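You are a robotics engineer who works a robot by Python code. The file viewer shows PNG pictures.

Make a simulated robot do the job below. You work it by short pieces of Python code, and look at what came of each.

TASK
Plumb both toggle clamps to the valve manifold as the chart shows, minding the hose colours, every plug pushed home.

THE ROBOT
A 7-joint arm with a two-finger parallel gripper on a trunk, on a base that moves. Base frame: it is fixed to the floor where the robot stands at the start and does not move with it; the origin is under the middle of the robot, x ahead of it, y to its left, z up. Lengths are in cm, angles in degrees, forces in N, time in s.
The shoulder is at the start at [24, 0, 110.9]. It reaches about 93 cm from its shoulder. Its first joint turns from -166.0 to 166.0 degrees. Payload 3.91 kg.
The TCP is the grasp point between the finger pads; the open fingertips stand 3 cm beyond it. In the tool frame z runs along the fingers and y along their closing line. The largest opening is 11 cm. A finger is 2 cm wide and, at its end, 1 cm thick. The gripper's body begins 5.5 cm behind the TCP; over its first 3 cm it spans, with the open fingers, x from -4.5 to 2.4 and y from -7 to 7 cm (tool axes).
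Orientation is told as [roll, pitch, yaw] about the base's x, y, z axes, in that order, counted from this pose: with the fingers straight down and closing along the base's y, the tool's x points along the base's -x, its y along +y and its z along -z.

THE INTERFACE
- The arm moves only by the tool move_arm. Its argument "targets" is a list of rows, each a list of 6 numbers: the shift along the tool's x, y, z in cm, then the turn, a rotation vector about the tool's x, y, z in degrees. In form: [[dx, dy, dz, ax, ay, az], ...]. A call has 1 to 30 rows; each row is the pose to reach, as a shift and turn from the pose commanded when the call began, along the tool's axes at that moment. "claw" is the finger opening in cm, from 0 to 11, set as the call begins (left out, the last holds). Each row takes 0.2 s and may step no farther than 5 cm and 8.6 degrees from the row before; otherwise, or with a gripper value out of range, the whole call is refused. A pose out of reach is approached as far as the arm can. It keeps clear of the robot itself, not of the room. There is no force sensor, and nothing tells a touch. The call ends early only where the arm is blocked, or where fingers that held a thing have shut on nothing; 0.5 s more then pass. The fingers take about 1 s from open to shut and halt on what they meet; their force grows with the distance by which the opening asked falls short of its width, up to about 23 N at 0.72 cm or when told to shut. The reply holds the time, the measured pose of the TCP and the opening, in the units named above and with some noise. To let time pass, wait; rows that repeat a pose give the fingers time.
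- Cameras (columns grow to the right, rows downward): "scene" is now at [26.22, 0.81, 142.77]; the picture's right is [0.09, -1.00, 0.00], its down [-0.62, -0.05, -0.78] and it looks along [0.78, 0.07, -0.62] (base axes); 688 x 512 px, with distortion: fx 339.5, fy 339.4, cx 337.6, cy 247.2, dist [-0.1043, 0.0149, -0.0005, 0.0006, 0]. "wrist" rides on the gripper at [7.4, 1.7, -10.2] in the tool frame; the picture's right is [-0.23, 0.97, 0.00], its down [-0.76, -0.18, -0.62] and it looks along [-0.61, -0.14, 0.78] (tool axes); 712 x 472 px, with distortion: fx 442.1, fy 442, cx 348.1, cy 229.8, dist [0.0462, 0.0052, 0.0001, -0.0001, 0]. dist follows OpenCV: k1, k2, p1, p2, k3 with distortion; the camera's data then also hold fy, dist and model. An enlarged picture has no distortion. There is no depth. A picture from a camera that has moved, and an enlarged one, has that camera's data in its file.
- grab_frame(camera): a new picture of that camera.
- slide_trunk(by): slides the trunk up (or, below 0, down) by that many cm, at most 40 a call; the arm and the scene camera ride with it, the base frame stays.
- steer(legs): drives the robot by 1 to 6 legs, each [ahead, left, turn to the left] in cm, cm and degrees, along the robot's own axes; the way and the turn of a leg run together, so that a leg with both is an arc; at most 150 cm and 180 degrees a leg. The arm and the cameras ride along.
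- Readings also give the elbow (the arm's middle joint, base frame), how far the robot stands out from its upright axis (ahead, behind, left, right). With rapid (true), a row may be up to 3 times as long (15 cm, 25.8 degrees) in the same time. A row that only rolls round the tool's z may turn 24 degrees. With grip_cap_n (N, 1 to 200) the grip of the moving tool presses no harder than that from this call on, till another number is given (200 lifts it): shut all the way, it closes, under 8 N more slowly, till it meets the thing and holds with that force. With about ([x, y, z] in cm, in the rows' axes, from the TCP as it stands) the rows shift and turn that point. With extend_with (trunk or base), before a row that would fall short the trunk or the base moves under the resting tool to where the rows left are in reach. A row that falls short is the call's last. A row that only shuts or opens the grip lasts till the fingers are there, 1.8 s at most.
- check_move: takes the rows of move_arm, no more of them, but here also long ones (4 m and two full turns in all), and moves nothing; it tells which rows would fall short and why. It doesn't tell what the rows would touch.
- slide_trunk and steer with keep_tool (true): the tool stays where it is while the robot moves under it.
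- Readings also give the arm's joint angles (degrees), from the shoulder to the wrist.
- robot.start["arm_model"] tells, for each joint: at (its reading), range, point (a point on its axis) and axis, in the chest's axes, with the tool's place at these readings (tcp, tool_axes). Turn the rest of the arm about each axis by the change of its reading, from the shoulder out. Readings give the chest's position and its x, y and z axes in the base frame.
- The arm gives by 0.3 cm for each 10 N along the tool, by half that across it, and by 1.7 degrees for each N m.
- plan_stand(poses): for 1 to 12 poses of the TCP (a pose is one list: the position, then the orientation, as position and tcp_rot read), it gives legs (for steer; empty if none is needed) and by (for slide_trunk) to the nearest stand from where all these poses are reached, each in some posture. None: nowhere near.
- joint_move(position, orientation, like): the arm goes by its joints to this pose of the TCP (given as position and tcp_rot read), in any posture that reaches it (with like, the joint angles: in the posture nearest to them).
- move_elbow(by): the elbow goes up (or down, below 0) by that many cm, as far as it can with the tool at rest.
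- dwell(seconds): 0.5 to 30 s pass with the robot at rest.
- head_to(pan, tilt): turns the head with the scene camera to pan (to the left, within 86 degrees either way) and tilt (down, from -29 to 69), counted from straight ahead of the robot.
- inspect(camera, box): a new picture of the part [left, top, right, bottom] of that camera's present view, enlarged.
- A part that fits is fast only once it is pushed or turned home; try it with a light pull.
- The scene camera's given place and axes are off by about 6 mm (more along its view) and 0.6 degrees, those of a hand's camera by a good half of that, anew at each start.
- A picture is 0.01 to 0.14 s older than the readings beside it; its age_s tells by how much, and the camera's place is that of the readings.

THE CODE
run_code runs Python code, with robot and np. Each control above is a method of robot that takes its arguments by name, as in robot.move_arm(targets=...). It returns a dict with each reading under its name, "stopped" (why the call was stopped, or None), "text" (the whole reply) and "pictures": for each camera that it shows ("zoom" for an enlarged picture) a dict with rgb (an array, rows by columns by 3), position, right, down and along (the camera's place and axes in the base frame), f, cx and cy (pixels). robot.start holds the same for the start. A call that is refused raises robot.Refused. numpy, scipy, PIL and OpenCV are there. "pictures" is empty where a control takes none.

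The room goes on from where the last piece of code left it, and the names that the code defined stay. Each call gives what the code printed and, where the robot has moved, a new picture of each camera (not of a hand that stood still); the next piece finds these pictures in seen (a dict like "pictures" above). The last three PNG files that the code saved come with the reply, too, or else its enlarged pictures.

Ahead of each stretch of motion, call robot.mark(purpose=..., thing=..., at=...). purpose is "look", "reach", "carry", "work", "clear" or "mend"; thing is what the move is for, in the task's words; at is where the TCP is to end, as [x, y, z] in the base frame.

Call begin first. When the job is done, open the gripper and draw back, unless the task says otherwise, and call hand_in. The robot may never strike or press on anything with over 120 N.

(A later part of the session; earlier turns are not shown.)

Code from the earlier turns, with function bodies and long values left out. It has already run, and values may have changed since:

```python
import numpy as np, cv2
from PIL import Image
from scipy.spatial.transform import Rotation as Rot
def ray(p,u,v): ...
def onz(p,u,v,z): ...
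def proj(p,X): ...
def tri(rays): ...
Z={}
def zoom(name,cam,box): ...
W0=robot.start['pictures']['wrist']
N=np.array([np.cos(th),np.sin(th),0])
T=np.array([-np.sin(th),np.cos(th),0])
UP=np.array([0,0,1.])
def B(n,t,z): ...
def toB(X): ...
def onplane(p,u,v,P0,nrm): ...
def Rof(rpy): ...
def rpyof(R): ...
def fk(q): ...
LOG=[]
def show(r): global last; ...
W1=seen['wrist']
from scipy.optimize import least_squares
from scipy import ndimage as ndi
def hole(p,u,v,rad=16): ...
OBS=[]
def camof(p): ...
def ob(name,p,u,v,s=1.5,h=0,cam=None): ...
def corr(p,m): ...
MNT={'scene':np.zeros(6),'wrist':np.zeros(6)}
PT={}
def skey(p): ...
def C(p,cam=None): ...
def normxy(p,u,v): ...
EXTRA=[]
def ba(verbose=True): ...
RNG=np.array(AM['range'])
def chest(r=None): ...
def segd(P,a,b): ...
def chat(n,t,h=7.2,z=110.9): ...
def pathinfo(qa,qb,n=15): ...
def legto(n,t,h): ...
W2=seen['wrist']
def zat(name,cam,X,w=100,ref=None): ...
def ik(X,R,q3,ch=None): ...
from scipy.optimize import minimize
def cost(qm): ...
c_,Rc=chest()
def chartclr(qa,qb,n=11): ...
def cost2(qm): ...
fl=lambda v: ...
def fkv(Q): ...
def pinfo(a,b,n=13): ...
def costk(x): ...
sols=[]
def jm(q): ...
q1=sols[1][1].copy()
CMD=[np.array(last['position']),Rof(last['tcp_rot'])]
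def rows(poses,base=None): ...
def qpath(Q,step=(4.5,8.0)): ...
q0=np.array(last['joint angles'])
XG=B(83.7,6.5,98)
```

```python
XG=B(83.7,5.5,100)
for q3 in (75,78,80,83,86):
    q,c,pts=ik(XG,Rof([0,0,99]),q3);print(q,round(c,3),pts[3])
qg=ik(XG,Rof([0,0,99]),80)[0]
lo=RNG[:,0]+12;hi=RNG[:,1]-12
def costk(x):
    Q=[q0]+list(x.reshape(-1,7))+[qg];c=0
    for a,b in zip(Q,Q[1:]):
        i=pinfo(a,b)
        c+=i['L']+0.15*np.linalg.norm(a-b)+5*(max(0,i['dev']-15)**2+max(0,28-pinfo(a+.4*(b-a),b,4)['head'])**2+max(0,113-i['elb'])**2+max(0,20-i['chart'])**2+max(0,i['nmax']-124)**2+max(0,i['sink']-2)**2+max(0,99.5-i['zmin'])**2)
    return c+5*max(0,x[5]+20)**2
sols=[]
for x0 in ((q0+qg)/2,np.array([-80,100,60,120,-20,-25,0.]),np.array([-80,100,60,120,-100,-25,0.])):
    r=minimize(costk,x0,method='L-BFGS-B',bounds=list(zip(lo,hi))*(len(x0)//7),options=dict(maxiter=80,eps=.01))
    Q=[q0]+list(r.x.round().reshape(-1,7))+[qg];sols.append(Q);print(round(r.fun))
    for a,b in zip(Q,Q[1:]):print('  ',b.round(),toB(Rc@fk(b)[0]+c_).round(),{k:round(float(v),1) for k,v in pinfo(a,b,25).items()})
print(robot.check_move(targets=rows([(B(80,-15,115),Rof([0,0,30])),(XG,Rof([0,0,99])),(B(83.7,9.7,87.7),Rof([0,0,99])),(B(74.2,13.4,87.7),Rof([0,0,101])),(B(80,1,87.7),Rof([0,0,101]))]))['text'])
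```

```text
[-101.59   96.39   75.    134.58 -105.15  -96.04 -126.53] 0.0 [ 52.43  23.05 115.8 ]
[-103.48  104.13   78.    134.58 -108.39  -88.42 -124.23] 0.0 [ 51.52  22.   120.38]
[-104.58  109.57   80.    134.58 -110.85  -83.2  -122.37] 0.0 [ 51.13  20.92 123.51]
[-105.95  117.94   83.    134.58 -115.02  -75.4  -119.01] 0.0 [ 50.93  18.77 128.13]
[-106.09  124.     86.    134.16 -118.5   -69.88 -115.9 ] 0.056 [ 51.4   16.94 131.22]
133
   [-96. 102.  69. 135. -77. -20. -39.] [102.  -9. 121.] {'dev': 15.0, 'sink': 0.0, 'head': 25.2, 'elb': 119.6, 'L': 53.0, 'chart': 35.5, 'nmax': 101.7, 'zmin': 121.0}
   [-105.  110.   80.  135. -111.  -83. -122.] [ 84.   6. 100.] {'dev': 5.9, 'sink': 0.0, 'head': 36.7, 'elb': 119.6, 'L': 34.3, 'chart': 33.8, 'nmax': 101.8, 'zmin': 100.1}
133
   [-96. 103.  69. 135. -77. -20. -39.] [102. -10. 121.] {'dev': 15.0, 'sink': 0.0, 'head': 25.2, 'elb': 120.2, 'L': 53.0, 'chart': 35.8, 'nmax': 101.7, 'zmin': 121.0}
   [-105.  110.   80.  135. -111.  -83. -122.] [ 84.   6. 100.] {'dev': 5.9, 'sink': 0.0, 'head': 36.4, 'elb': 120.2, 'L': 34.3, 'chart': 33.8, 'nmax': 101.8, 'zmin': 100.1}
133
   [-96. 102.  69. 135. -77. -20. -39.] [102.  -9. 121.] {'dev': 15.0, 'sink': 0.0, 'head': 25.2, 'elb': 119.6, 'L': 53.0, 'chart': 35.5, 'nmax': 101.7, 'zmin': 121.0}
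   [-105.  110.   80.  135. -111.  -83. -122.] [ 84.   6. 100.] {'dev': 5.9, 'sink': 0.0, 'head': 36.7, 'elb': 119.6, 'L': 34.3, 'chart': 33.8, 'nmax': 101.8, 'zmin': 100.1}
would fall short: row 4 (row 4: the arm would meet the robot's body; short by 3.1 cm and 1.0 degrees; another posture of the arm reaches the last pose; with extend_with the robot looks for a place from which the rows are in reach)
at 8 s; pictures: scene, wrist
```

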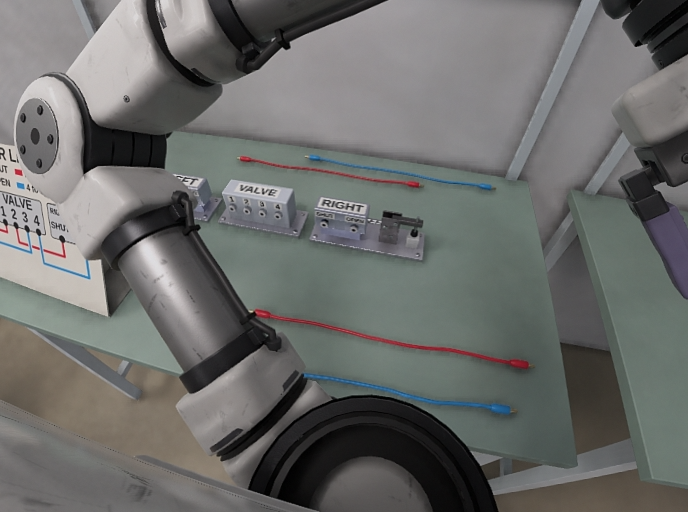

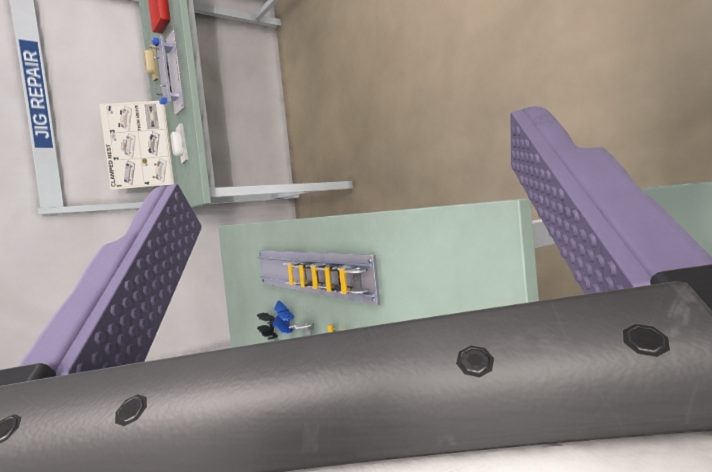

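```python
qm=np.array([-96,102,70,131,-77,-27,-15.]);print(pinfo(q0,qm,25),pinfo(qm,qg,25))
robot.mark(purpose='reach',thing='left plug of the front red hose',at=fl(B(83.7,9.7,87.7)))
if jm(qm) and last['joint angles'][5]<0 and last['joint angles'][2]>0:
    jm(qg)
```

```text
{'dev': np.float64(17.15467408518957), 'sink': np.float64(0.0), 'head': np.float64(25.177893644433055), 'elb': np.float64(119.56475416327049), 'L': np.float64(60.167366713948425), 'chart': np.float64(34.36625160723081), 'nmax': np.float64(104.29317328746588), 'zmin': np.float64(119.6727042007123)} {'dev': np.float64(4.9024647186166765), 'sink': np.float64(0.0), 'head': np.float64(36.69134313890262), 'elb': np.float64(119.56475416327049), 'L': np.float64(32.13223401844269), 'chart': np.float64(33.76278428520754), 'nmax': np.float64(104.00134805124618), 'zmin': np.float64(100.05000000000003)}
stop None t 11.1 tcpB [103.99  -4.75 119.67] rot [52.8, -63.9, -71.3] w 11.0 
  q [-94.6, 98.4, 68.6, 131.2, -76.5, -30.8, -13.6] elbowB [ 56.88  23.16 117.52] base [33.74, -8.59, 7.1] chest [47.48, -6.64, 110.98]
clock: 11.1
position: [103.77, 8.32, 119.67]
tcp_rot: [52.8, -63.9, -71.3]
gripper_width: 11.0
joint angles: [-94.6, 98.4, 68.6, 131.2, -76.5, -30.8, -13.6]
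elbow: [53.53, 30.11, 117.52]
trunk travel left (down, up): [-62.4, 5.8]
robot x, y, heading: [33.74, -8.59, 7.1]
stands out: [77.5, 34.0, 42.8
stop None t 13.8 tcpB [ 83.74   5.47 100.  ] rot [-0.1, -0.2, 99.0] w 11.0 
  q [-104.2, 107.3, 79.1, 134.8, -109.7, -85.3, -123.4] elbowB [ 51.37  21.56 122.25] base [33.74, -8.59, 7.1] chest [47.43, -6.55, 110.97]
clock: 13.8
position: [82.39, 15.92, 100.0]
tcp_rot: [-0.1, -0.2, 99.0]
gripper_width: 11.0
joint angles: [-104.2, 107.3, 79.1, 134.8, -109.7, -85.3, -123.4]
elbow: [48.26, 27.83, 122.25]
trunk travel left (down, up): [-62.4, 5.8]
robot x, y, heading: [33.74, -8.59, 7.1]
stands out: [58.5, 34.0, 41.
at 14 s; pictures: scene, wrist
```

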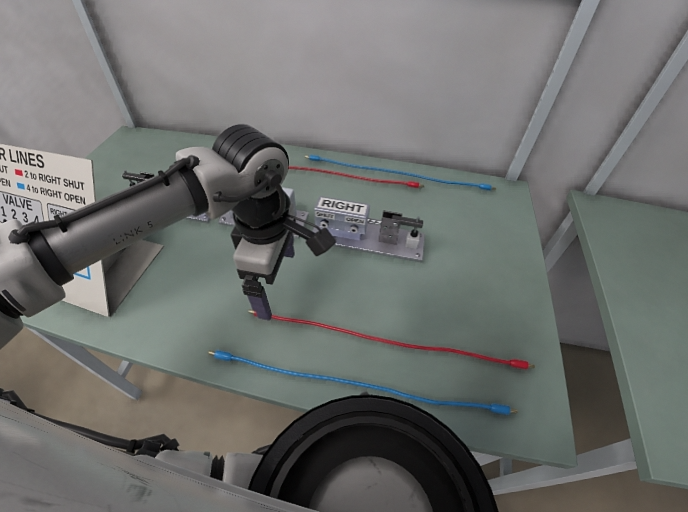

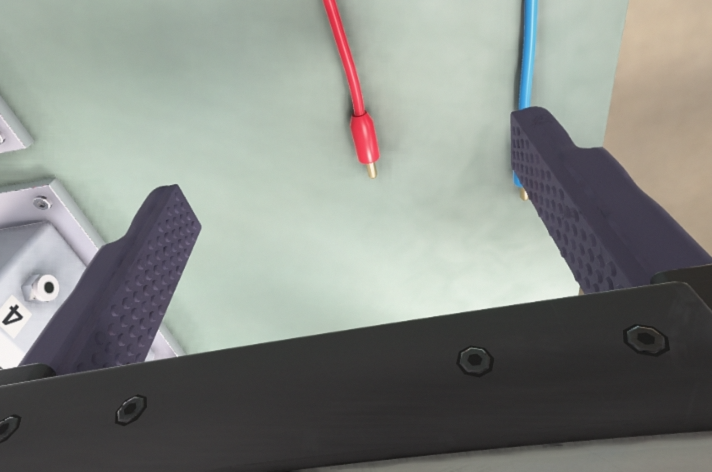

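```python
CUR=dict(seen);S3=seen['scene'];W3=seen['wrist'];L3=dict(LOG[-1])
CMD=[np.array(last['position']),Rof(last['tcp_rot'])]
p=zat('pw3','wrist',(PT['rL_tip']+PT['rL_rear'])/2,140);print(proj(C(p),[PT['rL_tip'],PT['rL_rear']]))
p=zat('vw3','wrist',PT['V4'],140);print(proj(C(p),PT['V4']))
p=zoom('g3','scene',[205,215,355,327])
```

```text
[[391.91 396.72]
 [312.11  62.24]]
[241.57 234.58]
at 14 s; pictures: 059_zoom.png, 060_zoom.png, 061_zoom.png
```

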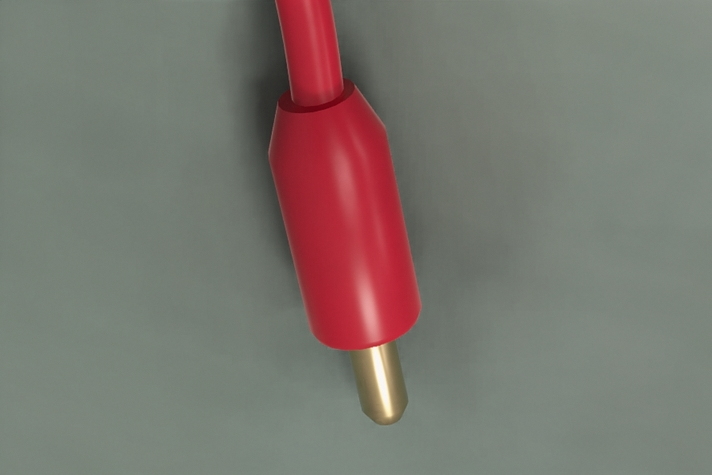

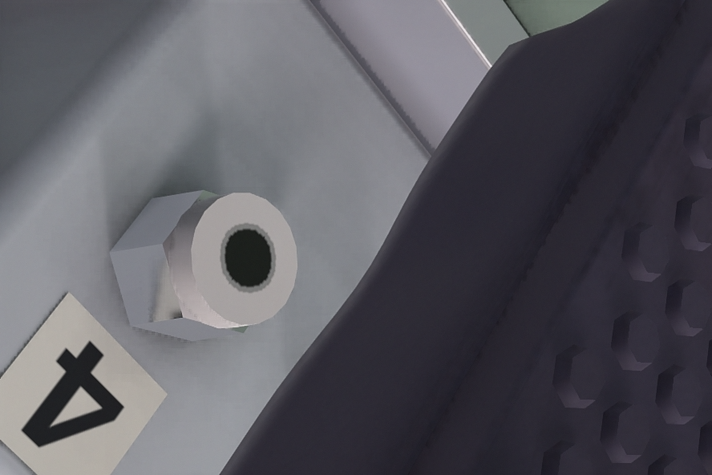

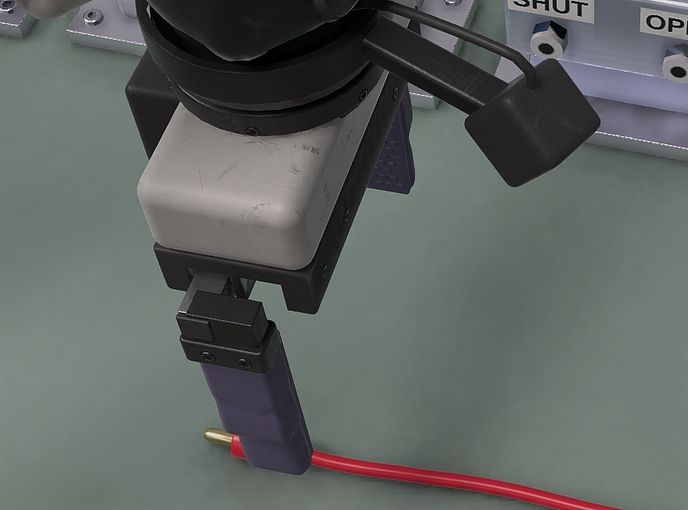

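```python
zoom('fL','wrist',[90,170,240,270]);zoom('fR','wrist',[470,90,620,190]);zoom('f3','scene',[225,275,295,327])
```

```text
at 14 s; pictures: 062_zoom.png, 063_zoom.png, 064_zoom.png
```

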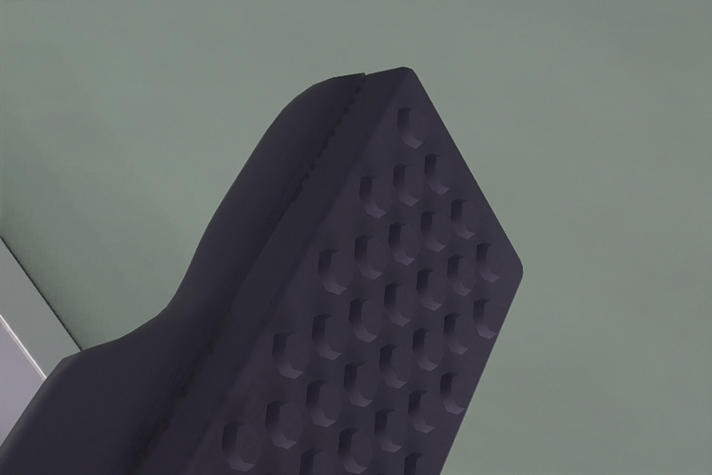

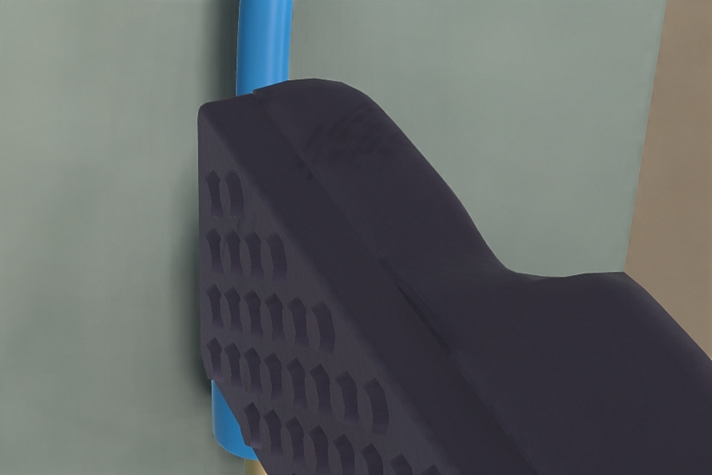

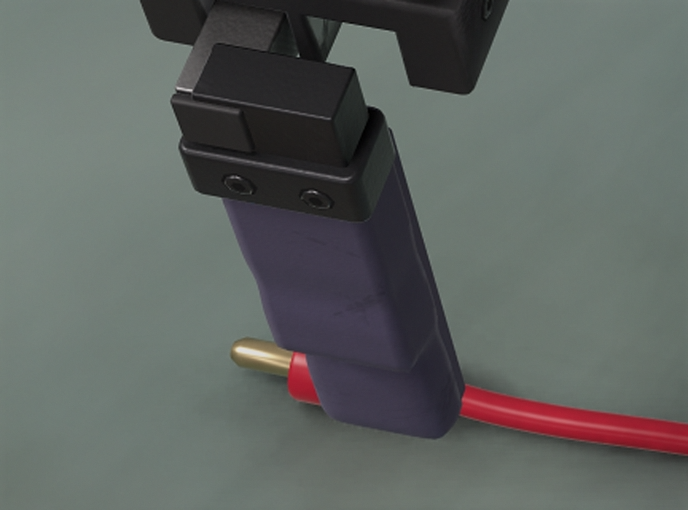

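```python
SH=dict(rb=0.7,Lc=2.4,Lb=3.1,rr=0.47,rp=0.28,Lp=1.05,Lt=1.38,rt=0.13)
def axis_of(yaw,pit): y,p=np.radians([yaw,pit]);return np.array([np.cos(y)*np.cos(p),np.sin(y)*np.cos(p),np.sin(p)])
def pj(p,X):
    X=X-p['position'];z=X@p['along'];return np.stack([p['cx']+p['f']*(X@p['right'])/z,p['cy']+p['f']*(X@p['down'])/z],-1)
ANG=np.linspace(0,2*np.pi,72,endpoint=False)
def hulls(p,pose,sh):
    F=pose[:3];a=axis_of(*pose[3:5]);u=np.cross(a,UP);u/=np.linalg.norm(u);v=np.cross(a,u)
    ring=np.cos(ANG)[:,None]*u+np.sin(ANG)[:,None]*v;out=[]
    for prof in ([(0,sh['rb']-.08),(-.08,sh['rb']),(-sh['Lc'],sh['rb']),(-sh['Lb'],sh['rr'])],[(-.5,sh['rp']),(sh['Lp'],sh['rp']),(sh['Lt'],sh['rt'])],[(-2.5,.40),(-4.5,.45)]):
        P=pj(p,np.concatenate([F+s*a+r*ring for s,r in prof]))
        out.append(P[cv2.convexHull(P.astype(np.float32),returnPoints=False)[:,0]])
    return out
def sdist(H,P):
    E=np.roll(H,-1,0)-H;n=np.stack([E[:,1],-E[:,0]],1);n/=np.linalg.norm(n,axis=1)[:,None]+1e-12
    n*=np.sign(((H-H.mean(0))*n).sum(1))[:,None]
    D=((P[:,None]-H[None])*n[None]).sum(2);i=D.argmax(1);return D.max(1),n[i]
def edges(p,pose,sh,rng,off=(0,0),parts=(0,1)):
    Hs=[h+off for h in hulls(p,pose,sh)];im=p['rgb'].astype(np.float32);im=cv2.GaussianBlur(im,(0,0),0.8);out=[]
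    for k in (0,1):
        H=Hs[k];Hc=np.vstack([H,H[:1]]);d=np.r_[0,np.cumsum(np.linalg.norm(np.diff(Hc,axis=0),axis=1))]
        s=np.linspace(0,d[-1],110 if k==0 else 90,endpoint=False);P=np.stack([np.interp(s,d,Hc[:,j]) for j in(0,1)],1);n=sdist(H,P)[1]
        ok=(sdist(Hs[2],P)[0]>2)&(sdist(Hs[1],P)[0]>2) if k==0 else sdist(Hs[0],P)[0]>4
        ok&=(P[:,0]>5)&(P[:,1]>5)&(P[:,0]<im.shape[1]-5)&(P[:,1]<im.shape[0]-5)&(k in parts)
        P,n=P[ok],n[ok];t=np.arange(-rng,rng+.1,.25);S=P[:,None]+t[None,:,None]*n[:,None]
        if not len(P): out.append(P);continue
        V=np.stack([ndi.map_coordinates(im[...,c],[S[...,1],S[...,0]],order=1,mode='nearest') for c in range(3)],-1)
        if k==1: Fv=V[...,0]*.7+V[...,1]*.3-V[...,2]
        else:
            m=V[:,0].mean(0);Fv=V[...,0]-V[...,1] if m[0]>m[2] else (V[...,2]+V[...,1])/2-V[...,0]
        Gc=-ndi.gaussian_filter1d(Fv,3,axis=1,order=1);Ga=np.linalg.norm(ndi.gaussian_filter1d(V,3,axis=1,order=1),axis=2)
        G=np.clip(Gc,0,None)*Ga;i=G.argmax(1);g=np.sqrt(G.max(1));good=(i>1)&(i<len(t)-2)&(g>0.35)
        out.append(S[np.arange(len(P)),i][good])
    return out
def fitplug(pics,pose,shape=False,offs=False,rngs=(25,12,6,4),prior=None,parts=(0,1),draw='fit'):
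    pics=[C(p) for p in pics];sh=dict(SH);ks=list(SH) if shape else [];x=np.r_[pose,[sh[k] for k in ks],np.zeros(2*len(pics) if offs else 0)];x0=x.copy()
    def un(x):
        s=dict(sh);s.update(zip(ks,x[5:5+len(ks)]));return x[:5],s,(x[5+len(ks):].reshape(-1,2) if offs else np.zeros((len(pics),2)))
    for rng in rngs:
        po,s,of=un(x);E=[edges(p,po,s,rng,o,parts) for p,o in zip(pics,of)]
        def f(x):
            po,s,of=un(x);r=[]
            for p,e,o in zip(pics,E,of):
                H=hulls(p,po,s)
                r+=[sdist(H[k]+o,e[k])[0] for k in(0,1) if len(e[k])]
            r=np.concatenate(r);c=max(.7,rng/6);r=np.sign(r)*c*np.sqrt(np.log1p((r/c)**2))
            if offs: r=np.r_[r,(po[:3]-x0[:3])/.002]
            if prior: r=np.r_[r,prior(po)]
            return r
        res=least_squares(f,x,diff_step=None,x_scale=np.r_[.1,.1,.1,3,3,[.1]*len(ks),[3]*(len(x)-5-len(ks))],max_nfev=25);x=res.x
    po,s,of=un(x);ims=[]
    for p,e,o in zip(pics,E,of):
        im=p['rgb'].copy()
        for H in hulls(p,po,s)[:2]: cv2.polylines(im,[np.int32((H+o)*16)],True,(0,255,0),1,cv2.LINE_AA,4)
        for q in np.concatenate(e): cv2.circle(im,(int(round(q[0])),int(round(q[1]))),1,(255,255,0),-1)
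        ims.append(cv2.copyMakeBorder(im,0,max(0,520-im.shape[0]),0,0,cv2.BORDER_CONSTANT)[:520])
    if draw: Image.fromarray(np.hstack(ims[:2])).save(draw+'.png')
    print('fit med resid',np.median(np.abs(res.fun)).round(2),'n',len(res.fun))
    return po,s,of
def pose_from(tip,rear):
    a=tip-rear;L=np.linalg.norm(a);a=a/L
    return np.r_[(tip+rear)/2+a*(SH['Lb']-SH['Lt'])/2,np.degrees(np.arctan2(a[1],a[0])),np.degrees(np.arcsin(a[2]))]
ob('V4','vw3',248,257,h=50);ob('rL_tip','pw3',386,415,s=4);ob('rL_rear','pw3',317,95,s=4)
# finger corners in the tool frame
def tool_of(l): return np.array(l['position']),Rof(l['tcp_rot'])
Xt,Rt=tool_of(L3)
for nm,u,v,y in [('fL',411,66,-5.5),('fL',525,272,-5.5),('fR',197,104,5.5),('fR',202,370,5.5)]:
    o,d=ray(Z[nm],u,v);o=Rt.T@(o-Xt);d=Rt.T@d;print(o,o+d*(3-o[2])/d[2])
ba(['V4','rL_tip','rL_rear'])
for nm,u,v,y in [('fL',411,66,-5.5),('fL',525,272,-5.5),('fR',197,104,5.5),('fR',202,370,5.5)]:
    o,d=ray(C(nm),u,v);o=Rt.T@(o-Xt);d=Rt.T@d;print(o,o+d*(3-o[2])/d[2])
po=pose_from(PT['rL_tip'],PT['rL_rear'])
po,s,of=fitplug(['pw3','p2','p1','b'],po,shape=False,offs=True,rngs=(15,8),draw=None)
po,s,of=fitplug(['pw3','p2','p1','b'],po,shape=True,offs=True,rngs=(12,6,4))
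print(toB(po[:3]),po[3:],s,of)
```

```text
[  7.43   1.75 -10.28] [ 0.57 -6.03  3.  ]
[  7.43   1.75 -10.28] [-1.43 -6.03  3.  ]
[  7.43   1.75 -10.28] [0.65 5.37 3.  ]
[  7.43   1.75 -10.28] [-1.44  5.39  3.  ]
chi2 22.1 dof 77 
mount [[-0.1  -0.15 -1.36  0.08  0.46 -0.14]
 [ 0.15 -0.26  0.07  0.13  0.19  0.08]] 
sd [[0.14 0.24 0.26 0.15 0.12 0.13]
 [0.14 0.18 0.21 0.2  0.19 0.14]] 
stop rms [0.   0.01 0.   0.02 0.01 0.01]
V4 [103.95  13.88  90.47] [0.16 0.14 0.26]
rL_tip [83.37 12.89 85.64] [0.11 0.1  0.24]
rL_rear [83.46  8.46 85.59] [0.11 0.09 0.24]
[  7.56   1.94 -10.06] [ 0.84 -5.64  3.  ]
[  7.56   1.94 -10.06] [-1.12 -5.64  3.  ]
[  7.56   1.94 -10.06] [0.91 5.56 3.  ]
[  7.56   1.94 -10.06] [-1.14  5.58  3.  ]
fit med resid 0.49 n 555
fit med resid 0.21 n 504
[83.4  11.53 85.62] [98.77  0.71] {'rb': np.float64(0.6960164620998883), 'Lc': np.float64(2.423446023764965), 'Lb': np.float64(4.156271891148164), 'rr': np.float64(7.660974671152432e-05), 'rp': np.float64(0.29452283742106367), 'Lp': np.float64(1.178084207881745), 'Lt': np.float64(1.3760897318639878), 'rt': np.float64(0.1772585927274262)} [[ 0.14 -2.16]
 [ 1.83 -0.65]
 [ 1.31 -0.7 ]
 [ 1.79 -1.23]]
at 14 s; pictures: fit.png
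```

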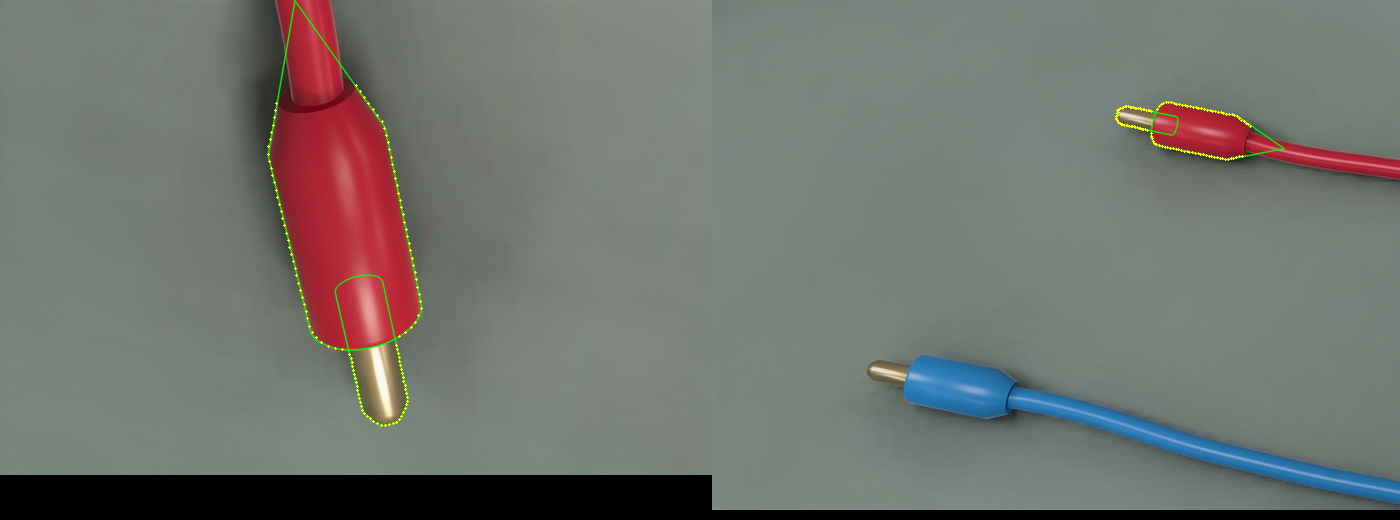

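```python
SH.update(rb=0.7,Lc=2.42,Lb=3.0,rr=0.465,rp=0.297,Lp=1.19,Lt=1.39,rt=0.178)
PAIRS=[(robot.start,W0),(LOG[1],W1),(LOG[2],W2),(L3,W3)]
def Aof(p):
    U,_,Vt=np.linalg.svd(np.stack([p['right'],p['down'],p['along']],1));return U@Vt
tms=np.array([tool_of(l)[1].T@(p['position']-tool_of(l)[0]) for l,p in PAIRS]);Rms=Rot.from_matrix([tool_of(l)[1].T@Aof(p) for l,p in PAIRS])
print(tms,Rms.as_euler('xyz',degrees=True))
TM=np.clip(tms.mean(0),[7.36,1.66,-10.24],[7.44,1.74,-10.16]);RM=Rms.mean().as_matrix();print(TM,RM.T)
def toolpose(p):
    Rt=Aof(p)@RM.T;return np.array(p['position'])-Rt@TM,Rt
FC=[(normxy(Z[n],u,v),np.array(X)) for n,u,v,X in [('fL',411,66,(1,-1,3)),('fL',525,272,(-1,-1,3)),('fR',197,104,(1,1,3)),('fR',202,366,(-1,1,3))]]
def fcorner(m):
    o=TM+RM@m[1,:3];A=RM@Rot.from_rotvec(np.radians(m[1,3:])).as_matrix();out=[]
    for xy,X in FC:
        d=A@np.r_[xy,1];out.append(o+d*(3-o[2])/d[2])
    return np.array(out)
def fcon(d,m):
    P=fcorner(m);return np.array([P[:,0].mean()/.05,P[:,1].mean()/.04,((P[2:,1].mean()-P[:2,1].mean())-11)/.1,(P[2:,0].mean()-P[:2,0].mean())/.04])
EXTRA[:]=[fcon]
OBS[:]=[o for o in OBS if not o[0].endswith(('_tip','_rear'))]
PL={}
def plugobs(name,pics,po,draw=None):
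    po,s,of=fitplug(pics,po,offs=True,rngs=(15,8,5,4),draw=draw);ctr=po[:3]-0.6*axis_of(*po[3:])
    for n,o in zip(pics,of): ob(name,n,*(pj(C(n),ctr)+o),s=0.6)
    PL[name]=po;print(name,po[3:],of.round(1).tolist())
for k,pics in dict(rL=['pw3','p2','p1','b'],bL=['p2','p1','b'],rR=['cw2','cw1','c2','c1','c'],bR=['cw2','cw1','c2','c1','c']).items():
    plugobs(k,pics,pose_from(PT[k+'_tip'],PT[k+'_rear']))
ba();print(fcorner(np.array([MNT['scene'],MNT['wrist']])))
```

```text
[[  7.31   1.85 -10.28]
 [  7.42   1.62 -10.25]
 [  7.39   1.67 -10.19]
 [  7.43   1.75 -10.28]] [[-38.47  -0.11 103.06]
 [-38.66   0.01 103.12]
 [-38.46  -0.06 103.17]
 [-38.35  -0.11 103.12]]
[  7.39   1.72 -10.24] [[-0.23  0.97  0.  ]
 [-0.76 -0.18 -0.62]
 [-0.61 -0.14  0.78]]
fit med resid 0.24 n 555
rL [98.72  0.5 ] [[0.7, 0.9], [0.5, -0.9], [-0.3, -1.0], [-0.0, -1.1]]
fit med resid 0.25 n 417
bL [99.19 -0.34] [[1.3, -1.0], [0.1, -0.8], [0.6, -0.1]]
fit med resid 0.24 n 678
rR [-81.03  -0.48] [[-0.2, 0.9], [-0.2, 0.8], [-2.6, -0.2], [-2.7, -0.1], [-1.3, -0.8]]
fit med resid 0.24 n 681
bR [-80.12  -0.33] [[-0.7, 0.1], [-0.7, 0.0], [-3.0, -0.5], [-3.3, -0.6], [-1.7, -0.5]]
chi2 16.4 dof 59 
mount [[-0.06 -0.11 -1.32 -0.02  0.49 -0.09]
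 [ 0.2  -0.43  0.22  0.18  0.09  0.15]] 
sd [[0.12 0.18 0.14 0.13 0.1  0.11]
 [0.07 0.06 0.1  0.17 0.17 0.1 ]] 
stop rms [0.   0.   0.   0.01 0.01 0.01]
V1 [103.85  24.57  90.26] [0.13 0.11 0.15]
V2 [103.88  20.98  90.26] [0.12 0.11 0.15]
V3 [103.91  17.39  90.26] [0.12 0.1  0.14]
V4 [103.94  13.79  90.25] [0.11 0.1  0.14]
LO [103.72  41.31  90.28] [0.14 0.14 0.16]
LS [103.78  34.93  90.26] [0.14 0.13 0.15]
RS [103.98   3.4   90.26] [0.14 0.1  0.16]
RO [104.02  -2.99  90.27] [0.14 0.1  0.16]
vbL [103.36  29.08  84.84] [0.19 0.16 0.21]
vbR [103.52   9.21  84.84] [0.19 0.11 0.22]
lbR [103.16  31.75  84.7 ] [0.2  0.17 0.22]
chtop [ 90.17  38.62 111.15] [0.5  0.45 0.33]
rbL [103.23   6.63  84.81] [0.22 0.12 0.24]
rL [83.4  10.81 85.45] [0.06 0.06 0.11]
bL [73.9  14.47 85.48] [0.06 0.06 0.12]
rR [ 84.49 -37.94  85.39] [0.11 0.1  0.17]
bR [ 75.96 -34.25  85.38] [0.09 0.09 0.16]
[[ 0.94 -5.5   3.  ]
 [-0.98 -5.5   3.  ]
 [ 0.99  5.49  3.  ]
 [-1.    5.5   3.  ]]
at 14 s; pictures: none, as the robot has not moved
```

```python
from scipy.interpolate import PchipInterpolator, BSpline
def sync():
    CUR['wrist']=robot.grab_frame(camera='wrist')['pictures']['wrist'];CUR['scene']=robot.grab_frame(camera='scene')['pictures']['scene'];CUR['wrist']['_cam']='wrist'
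    X,R=toolpose(CUR['wrist']);CMD[:]=[X,R];print('tool',toB(X),rpyof(R));return X,R
def plan(way,vmax=4.0,wmax=8.0,ease=True,nmin=1,smooth=True):
    # way: list of (X, [roll,pitch,yaw]) ; inner points are corner points that get rounded
    e0=rpyof(CMD[1]);e0[2]+=360*round((way[0][1][2]-e0[2])/360)
    W=np.array([np.r_[CMD[0],e0]]+[np.r_[X,e] for X,e in way]);k=min(2 if smooth else 1,len(W)-1)
    D=BSpline(np.r_[[0]*k,np.linspace(0,1,len(W)-k+1),[1]*k],W,k)(np.linspace(0,1,300))
    Rs=Rot.from_euler('xyz',D[:,3:],degrees=True)
    d=np.r_[0,np.cumsum(np.maximum(np.linalg.norm(np.diff(D[:,:3],axis=0),axis=1)/vmax,np.degrees((Rs[:-1].inv()*Rs[1:]).magnitude())/wmax)+1e-9)]
    n=max(nmin,int(np.ceil(d[-1])))
    while True:
        w=np.ones(n)
        if ease and n>2: w[0]=.5;w[-1]=.3;w[-2]=min(w[-2],.7)
        if w.sum()>=d[-1]:break
        n+=1
    S=np.cumsum(w)/w.sum()*d[-1];P=np.stack([np.interp(S,d,D[:,j]) for j in range(6)],1)
    return [(p[:3],Rof(p[3:])) for p in P]
def run(P,**kw):
    r=robot.move_arm(targets=rows(P),**kw);show(r);CMD[:]=list(P[-1])
    extra=[l for l in r['text'].split('\n') if l.split(':')[0] not in robot.start]
    if extra: print(extra)
    return r
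def grip(w,**kw): return run([tuple(CMD)],claw=w,**kw)
GX=1.35;GZ=2.45;ZP=85.45;YP=7.6
def grasp_of(po): return po[:3]-GX*axis_of(po[3],0)+GZ*UP,[0,0,float(po[3])]
sync()
po=PL['rL'].copy();po[4]=0;po[:3]=PT['rL']+0.6*axis_of(*po[3:]);G,e=grasp_of(po);print(toB(G),e)
P=plan([(G+5*UP,e),(G,e)],vmax=2.8);print(len(P),robot.check_move(targets=rows(P))['text'])
robot.mark(purpose='reach',thing='left plug of the front red hose',at=fl(G))
run(P,claw=3.2);sync()
zat('pw4','wrist',PT['rL'],230);zat('ps4','scene',PT['rL'],100)
```

```text
tool [ 83.71   5.4  100.02] [-0.12 -0.06 99.  ]
[83.42 10.06 87.9 ] [0, 0, 98.7151205022835]
7 every row is in reach
stop None t 15.5 tcpB [83.2   9.98 88.07] rot [0.0, 0.1, 98.9] w 3.23 
  q [-105.4, 98.5, 98.2, 132.7, -90.9, -78.2, -118.4] elbowB [ 50.12  22.72 115.78] base [33.74, -8.59, 7.1] chest [47.42, -6.55, 111.02]
["joints allow a turn about the tool's z of: [290.0, -50.0]"]
tool [83.34 10.   88.02] [ 0.05  0.03 98.9 ]
at 16 s; pictures: scene, wrist, 071_zoom.png, 072_zoom.png
```

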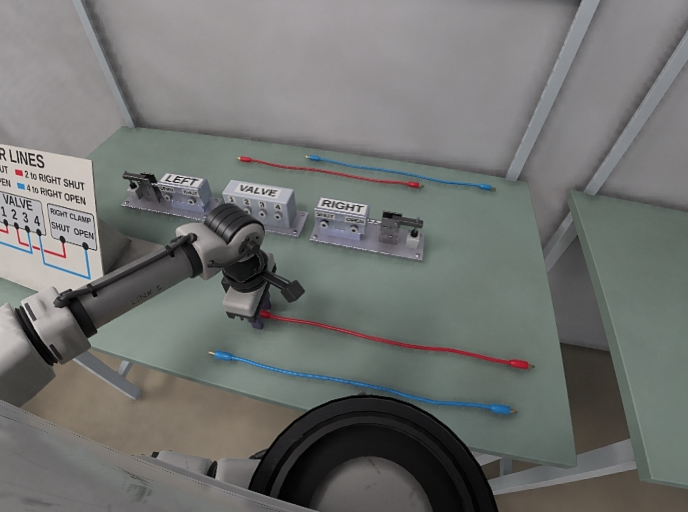

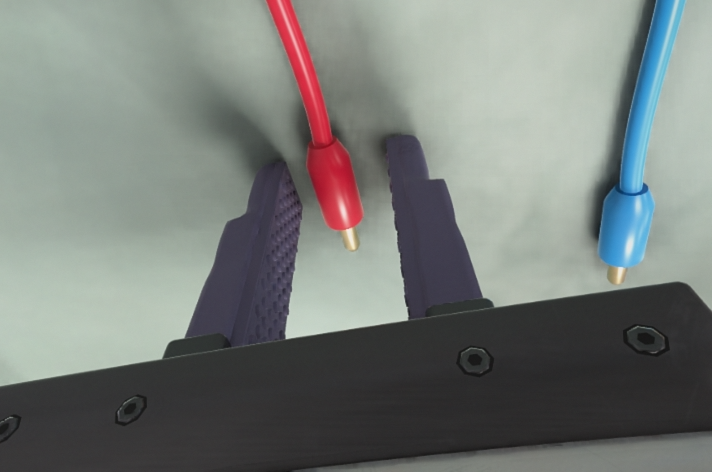

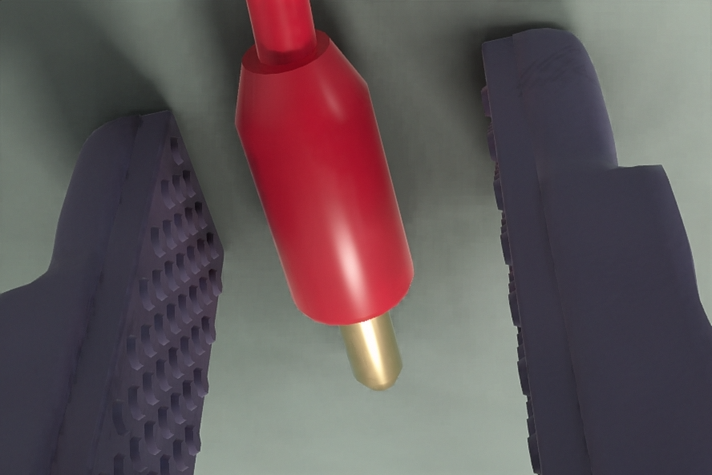

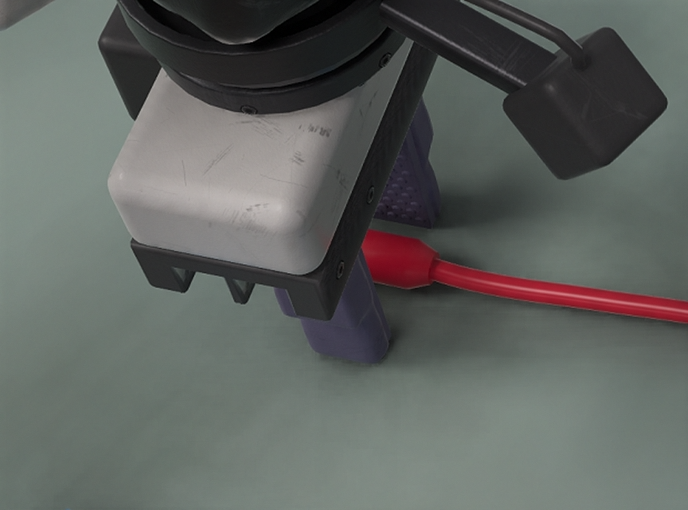

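```python
PAIRS.append((LOG[-1],CUR['wrist']))
zat('bw4','wrist',PT['bL'],230)
OBS[:]=[o for o in OBS if o[0] not in('rL','bL')]
for k in('rL','bL'): PL[k][:3]=PT[k]+0.6*axis_of(*PL[k][3:])
plugobs('rL',['pw4','pw3','p2','p1','b'],PL['rL'],draw='fit');plugobs('bL',['bw4','p2','p1','b'],PL['bL'],draw='fit2')
ba(['rL','bL','LS','V1','V4']);print(fcorner(np.array([MNT['scene'],MNT['wrist']])))
def intool(po,p):
    X,R=toolpose(Z[p] if isinstance(p,str) else p);a=R.T@axis_of(*po[3:]);F=R.T@(po[:3]-X)
    print('in tool: face',F,'tip',F+SH['Lt']*a,'yaw',np.degrees(np.arctan2(a[1],-a[0])).round(2),'nose up',np.degrees(np.arcsin(-a[2])).round(2));return F,a
po,_,_=fitplug(['pw4'],PL['rL'],draw=None);print(toB(po[:3]),po[3:]);intool(po,'pw4')
po,_,_=fitplug(['bw4'],PL['bL'],draw=None);print(toB(po[:3]),po[3:])
```

```text
fit med resid 0.24 n 685
rL [98.68  0.4 ] [[-14.0, 6.5], [-0.0, -0.0], [0.1, -0.0], [-0.3, 0.1], [-0.1, -0.1]]
fit med resid 0.24 n 540
bL [99.72  0.5 ] [[-12.7, 5.0], [-0.0, -0.1], [-0.4, 0.1], [-0.1, -0.1]]
chi2 23.1 dof 63 
mount [[-0.05 -0.17 -1.44  0.03  0.52 -0.07]
 [ 0.26 -0.47  0.17  0.01 -0.1   0.14]] 
sd [[0.12 0.15 0.13 0.12 0.1  0.1 ]
 [0.06 0.05 0.09 0.13 0.13 0.09]] 
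stop rms [0.02 0.01 0.   0.01 0.03 0.01]
V1 [103.99  24.56  90.35] [0.11 0.11 0.13]
V4 [104.06  13.77  90.35] [0.1  0.09 0.12]
LS [103.93  34.95  90.34] [0.12 0.12 0.14]
rL [83.48 10.79 85.53] [0.04 0.06 0.1 ]
bL [73.99 14.47 85.51] [0.04 0.06 0.09]
[[ 0.95 -5.5   3.  ]
 [-0.98 -5.51  3.  ]
 [ 0.99  5.52  3.  ]
 [-1.    5.53  3.  ]]
fit med resid 0.46 n 129
[83.49 11.49 85.42] [98.63  0.84]
in tool: face [-1.48 -0.2   2.6 ] tip [-2.87 -0.2   2.58] yaw -0.28 nose up 0.87
fit med resid 0.19 n 122
[73.98 15.06 85.54] [99.86 -0.19]
at 16 s; pictures: fit.png, fit2.png
```

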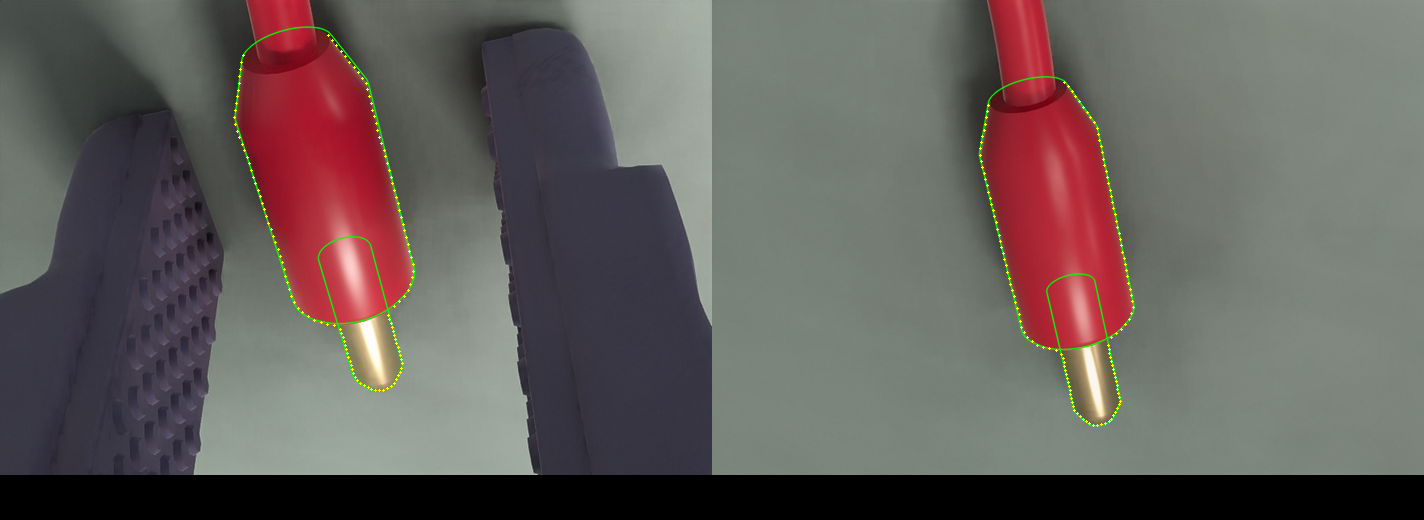

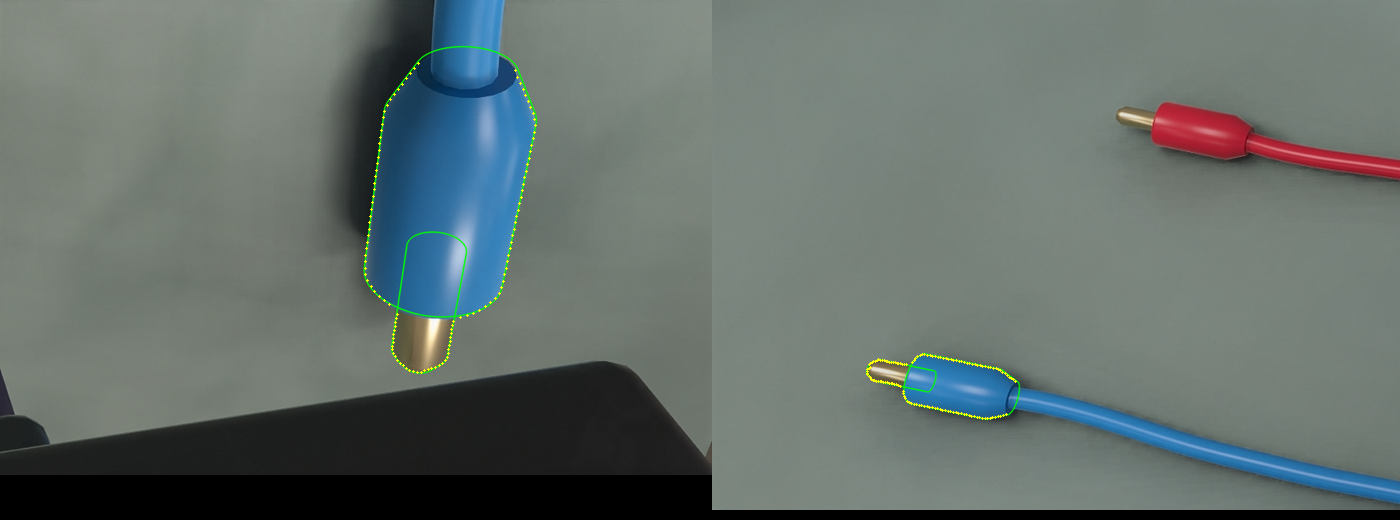

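```python
ZP=85.5
run([(CMD[0]+0.17*N-0.1*UP+0.08*T,Rof([0,0,98.7]))],claw=0);sync()
zat('pw5','wrist',PT['rL'],230)
po,_,_=fitplug(['pw5'],PL['rL']);print(toB(po[:3]),po[3:]);HF,HA=intool(po,'pw5')
```

```text
stop None t 16.2 tcpB [83.48 10.11 87.9 ] rot [0.0, 0.0, 98.5] w 1.27 
  q [-105.1, 98.5, 98.2, 132.4, -90.8, -78.2, -118.0] elbowB [ 50.38  23.13 115.69] base [33.74, -8.59, 7.1] chest [47.41, -6.56, 111.02]
["joints allow a turn about the tool's z of: [290.0, -50.0]"]
tool [83.38 10.2  87.84] [ 0.01 -0.06 98.44]
fit med resid 0.31 n 82
[83.37 11.59 85.21] [97.82 -3.86]
in tool: face [-1.38 -0.02  2.63] tip [-2.77 -0.04  2.72] yaw -0.63 nose up -3.92
at 16 s; pictures: scene, wrist, fit.png
```

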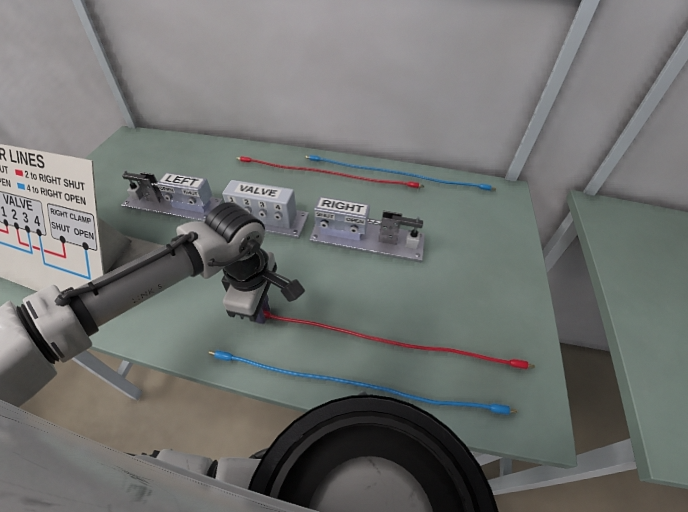

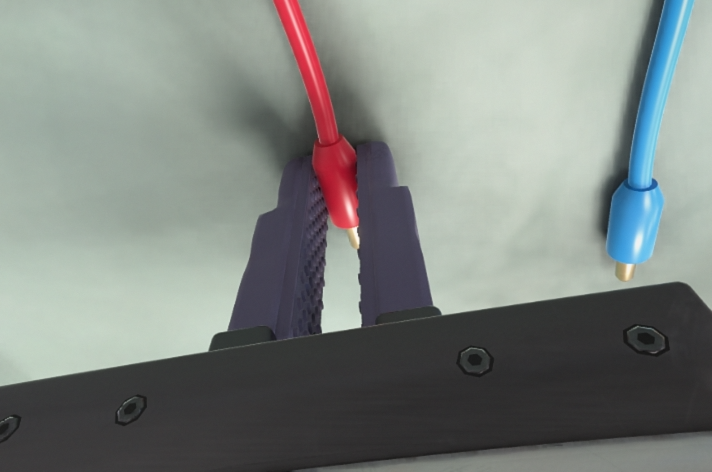

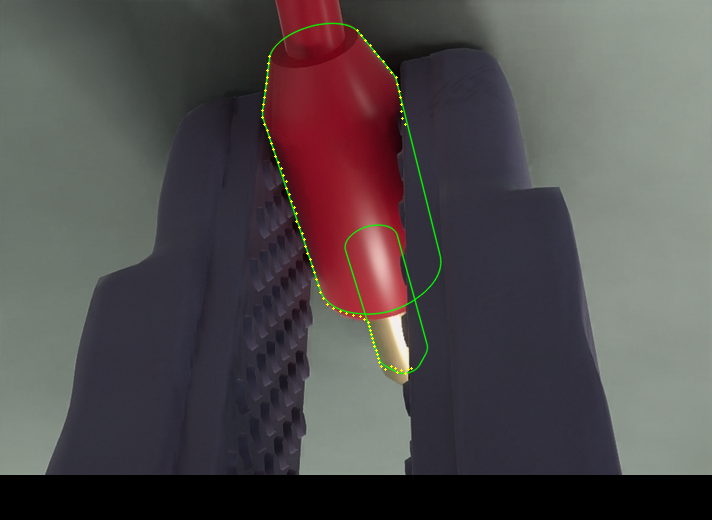

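```python
_a,_b=normxy(Z['pw5'],392,85),normxy(Z['pw5'],402,400)
def edges(p,pose,sh,rng,off=(0,0),parts=(0,1)):
    Hs=[h+off for h in hulls(p,pose,sh)];im=p['rgb'].astype(np.float32);im=cv2.GaussianBlur(im,(0,0),0.8);out=[]
    for k in (0,1):
        H=Hs[k];Hc=np.vstack([H,H[:1]]);d=np.r_[0,np.cumsum(np.linalg.norm(np.diff(Hc,axis=0),axis=1))]
        s=np.linspace(0,d[-1],150 if k==0 else 100,endpoint=False);P=np.stack([np.interp(s,d,Hc[:,j]) for j in(0,1)],1);n=sdist(H,P)[1]
        ok=(sdist(Hs[2],P)[0]>2)&(sdist(Hs[1],P)[0]>2) if k==0 else sdist(Hs[0],P)[0]>4
        ok&=(P[:,0]>5)&(P[:,1]>5)&(P[:,0]<im.shape[1]-5)&(P[:,1]<im.shape[0]-5)&(k in parts)
        if p.get('_held'):
            x=(P[:,0]-p['cx'])/p['f'];y=(P[:,1]-p['cy'])/p['f']
            ok&=~((y>_a[1])&(x>_a[0]+(y-_a[1])*(_b[0]-_a[0])/(_b[1]-_a[1])))
        P,n=P[ok],n[ok];t=np.arange(-rng,rng+.1,.25);S=P[:,None]+t[None,:,None]*n[:,None]
        if not len(P): out.append(P);continue
        V=np.stack([ndi.map_coordinates(im[...,c],[S[...,1],S[...,0]],order=1,mode='nearest') for c in range(3)],-1)
        Ga=np.linalg.norm(ndi.gaussian_filter1d(V,3,axis=1,order=1),axis=2)
        if k==1: Fv=V[...,0]*.7+V[...,1]*.3-V[...,2]
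        else:
            m=V[:,0].mean(0);Fv=V[...,0]-V[...,1] if m[0]>m[2] else (V[...,2]+V[...,1])/2-V[...,0]
        Gc=-ndi.gaussian_filter1d(Fv,3,axis=1,order=1)
        G=np.clip(Gc,0,None)*Ga
        if k==1 and (rng<=5 or p.get('_held')): G=Ga**2
        i=G.argmax(1);g=np.sqrt(G.max(1));good=(i>1)&(i<len(t)-2)&(g>0.35)
        out.append(S[np.arange(len(P)),i][good])
    return out
def held_pose(p=None):
    X,R=toolpose(p or CUR['wrist']);a=R@HA
    return np.r_[X+R@HF,np.degrees(np.arctan2(a[1],a[0])),np.degrees(np.arcsin(a[2]))]
def inhand(name,rngs=(14,8,5,4),draw='fit',update=True,parts=(0,1)):
    global HF,HA
    p=zoom(name,'wrist',[235,128,445,267]);p['_held']=True;p['_cam']='wrist';X,R=toolpose(p)
    pr=lambda po:np.array([(R.T@(po[:3]-X))[1]/.03,(R.T@axis_of(*po[3:]))[1]/.01])
    po,_,_=fitplug([name],held_pose(p),rngs=rngs,prior=pr,draw=draw,parts=parts);F,a=intool(po,p)
    if update: HF,HA=F,a
    return po
HF,HA=np.array([-1.38,0,2.45]),np.array([-1.,0,0])
po=inhand('h1');print(toB(po[:3]))
```

```text
fit med resid 0.28 n 97
in tool: face [-1.41 -0.    2.51] tip [-2.8 -0.   2.5] yaw 0.06 nose up 0.13
[83.35 11.61 85.33]
at 16 s; pictures: fit.png
```

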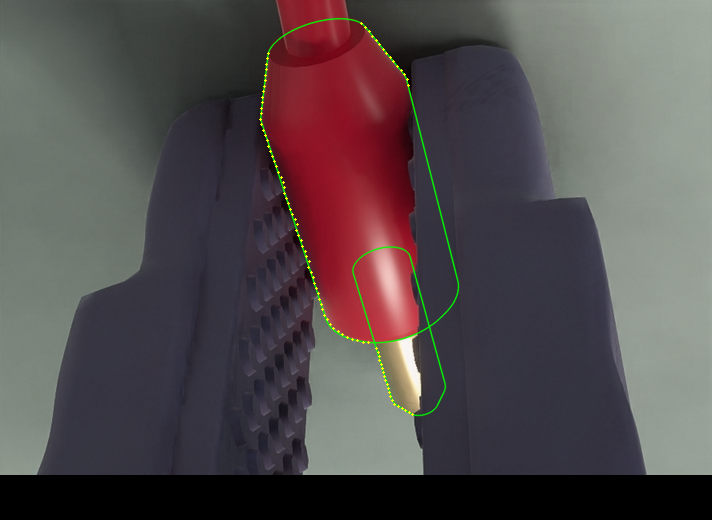

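```python
AP=axis_of(YP,0);LP=np.cross(UP,AP)
def at_port(k,d,roll=0,P=None):
    R=Rof([roll,0,YP]);up=np.arcsin(-HA[2])
    R=R@Rot.from_rotvec([0,up,0]).as_matrix()
    assert (R@HA)@AP>0.9995
    P=PT[k] if P is None else P
    return P+d*AP-R@(HF+SH['Lt']*HA),fl(rpyof(R))
X,e=at_port('LS',-1.0,8);print(toB(X),e)
P=plan([(B(84,13,94),[0,0,93]),(B(92,33,94),[6,0,25]),(X-2.5*AP,e),(X,e)],vmax=3.5);print(len(P),robot.check_move(targets=rows(P))['text'])
robot.mark(purpose='carry',thing='red hose plug to LEFT SHUT',at=fl(at_port('LS',1.4,8)[0]))
run(P);sync()
inhand('h2',update=False)
```

```text
[100.13  34.58  92.83] [8.000020678023454, 0.12984615425787532, 7.618248718451776]
14 every row is in reach
stop None t 19.6 tcpB [100.48  34.7   92.82] rot [7.9, 0.2, 7.6] w 1.3 
  q [-80.2, 96.8, 95.7, 70.7, -90.3, -85.8, 9.0] elbowB [ 65.97  21.92 114.66] base [33.74, -8.59, 7.1] chest [47.41, -6.59, 110.65]
["joints allow a turn about the tool's z of: [160.0, -180.0]"]
tool [100.44  34.68  92.92] [8.07 0.15 7.58]
fit med resid 0.52 n 95
in tool: face [-1.45  0.    2.55] tip [-2.84  0.02  2.55] yaw 0.64 nose up 0.05
at 20 s; pictures: scene, wrist, fit.png
```

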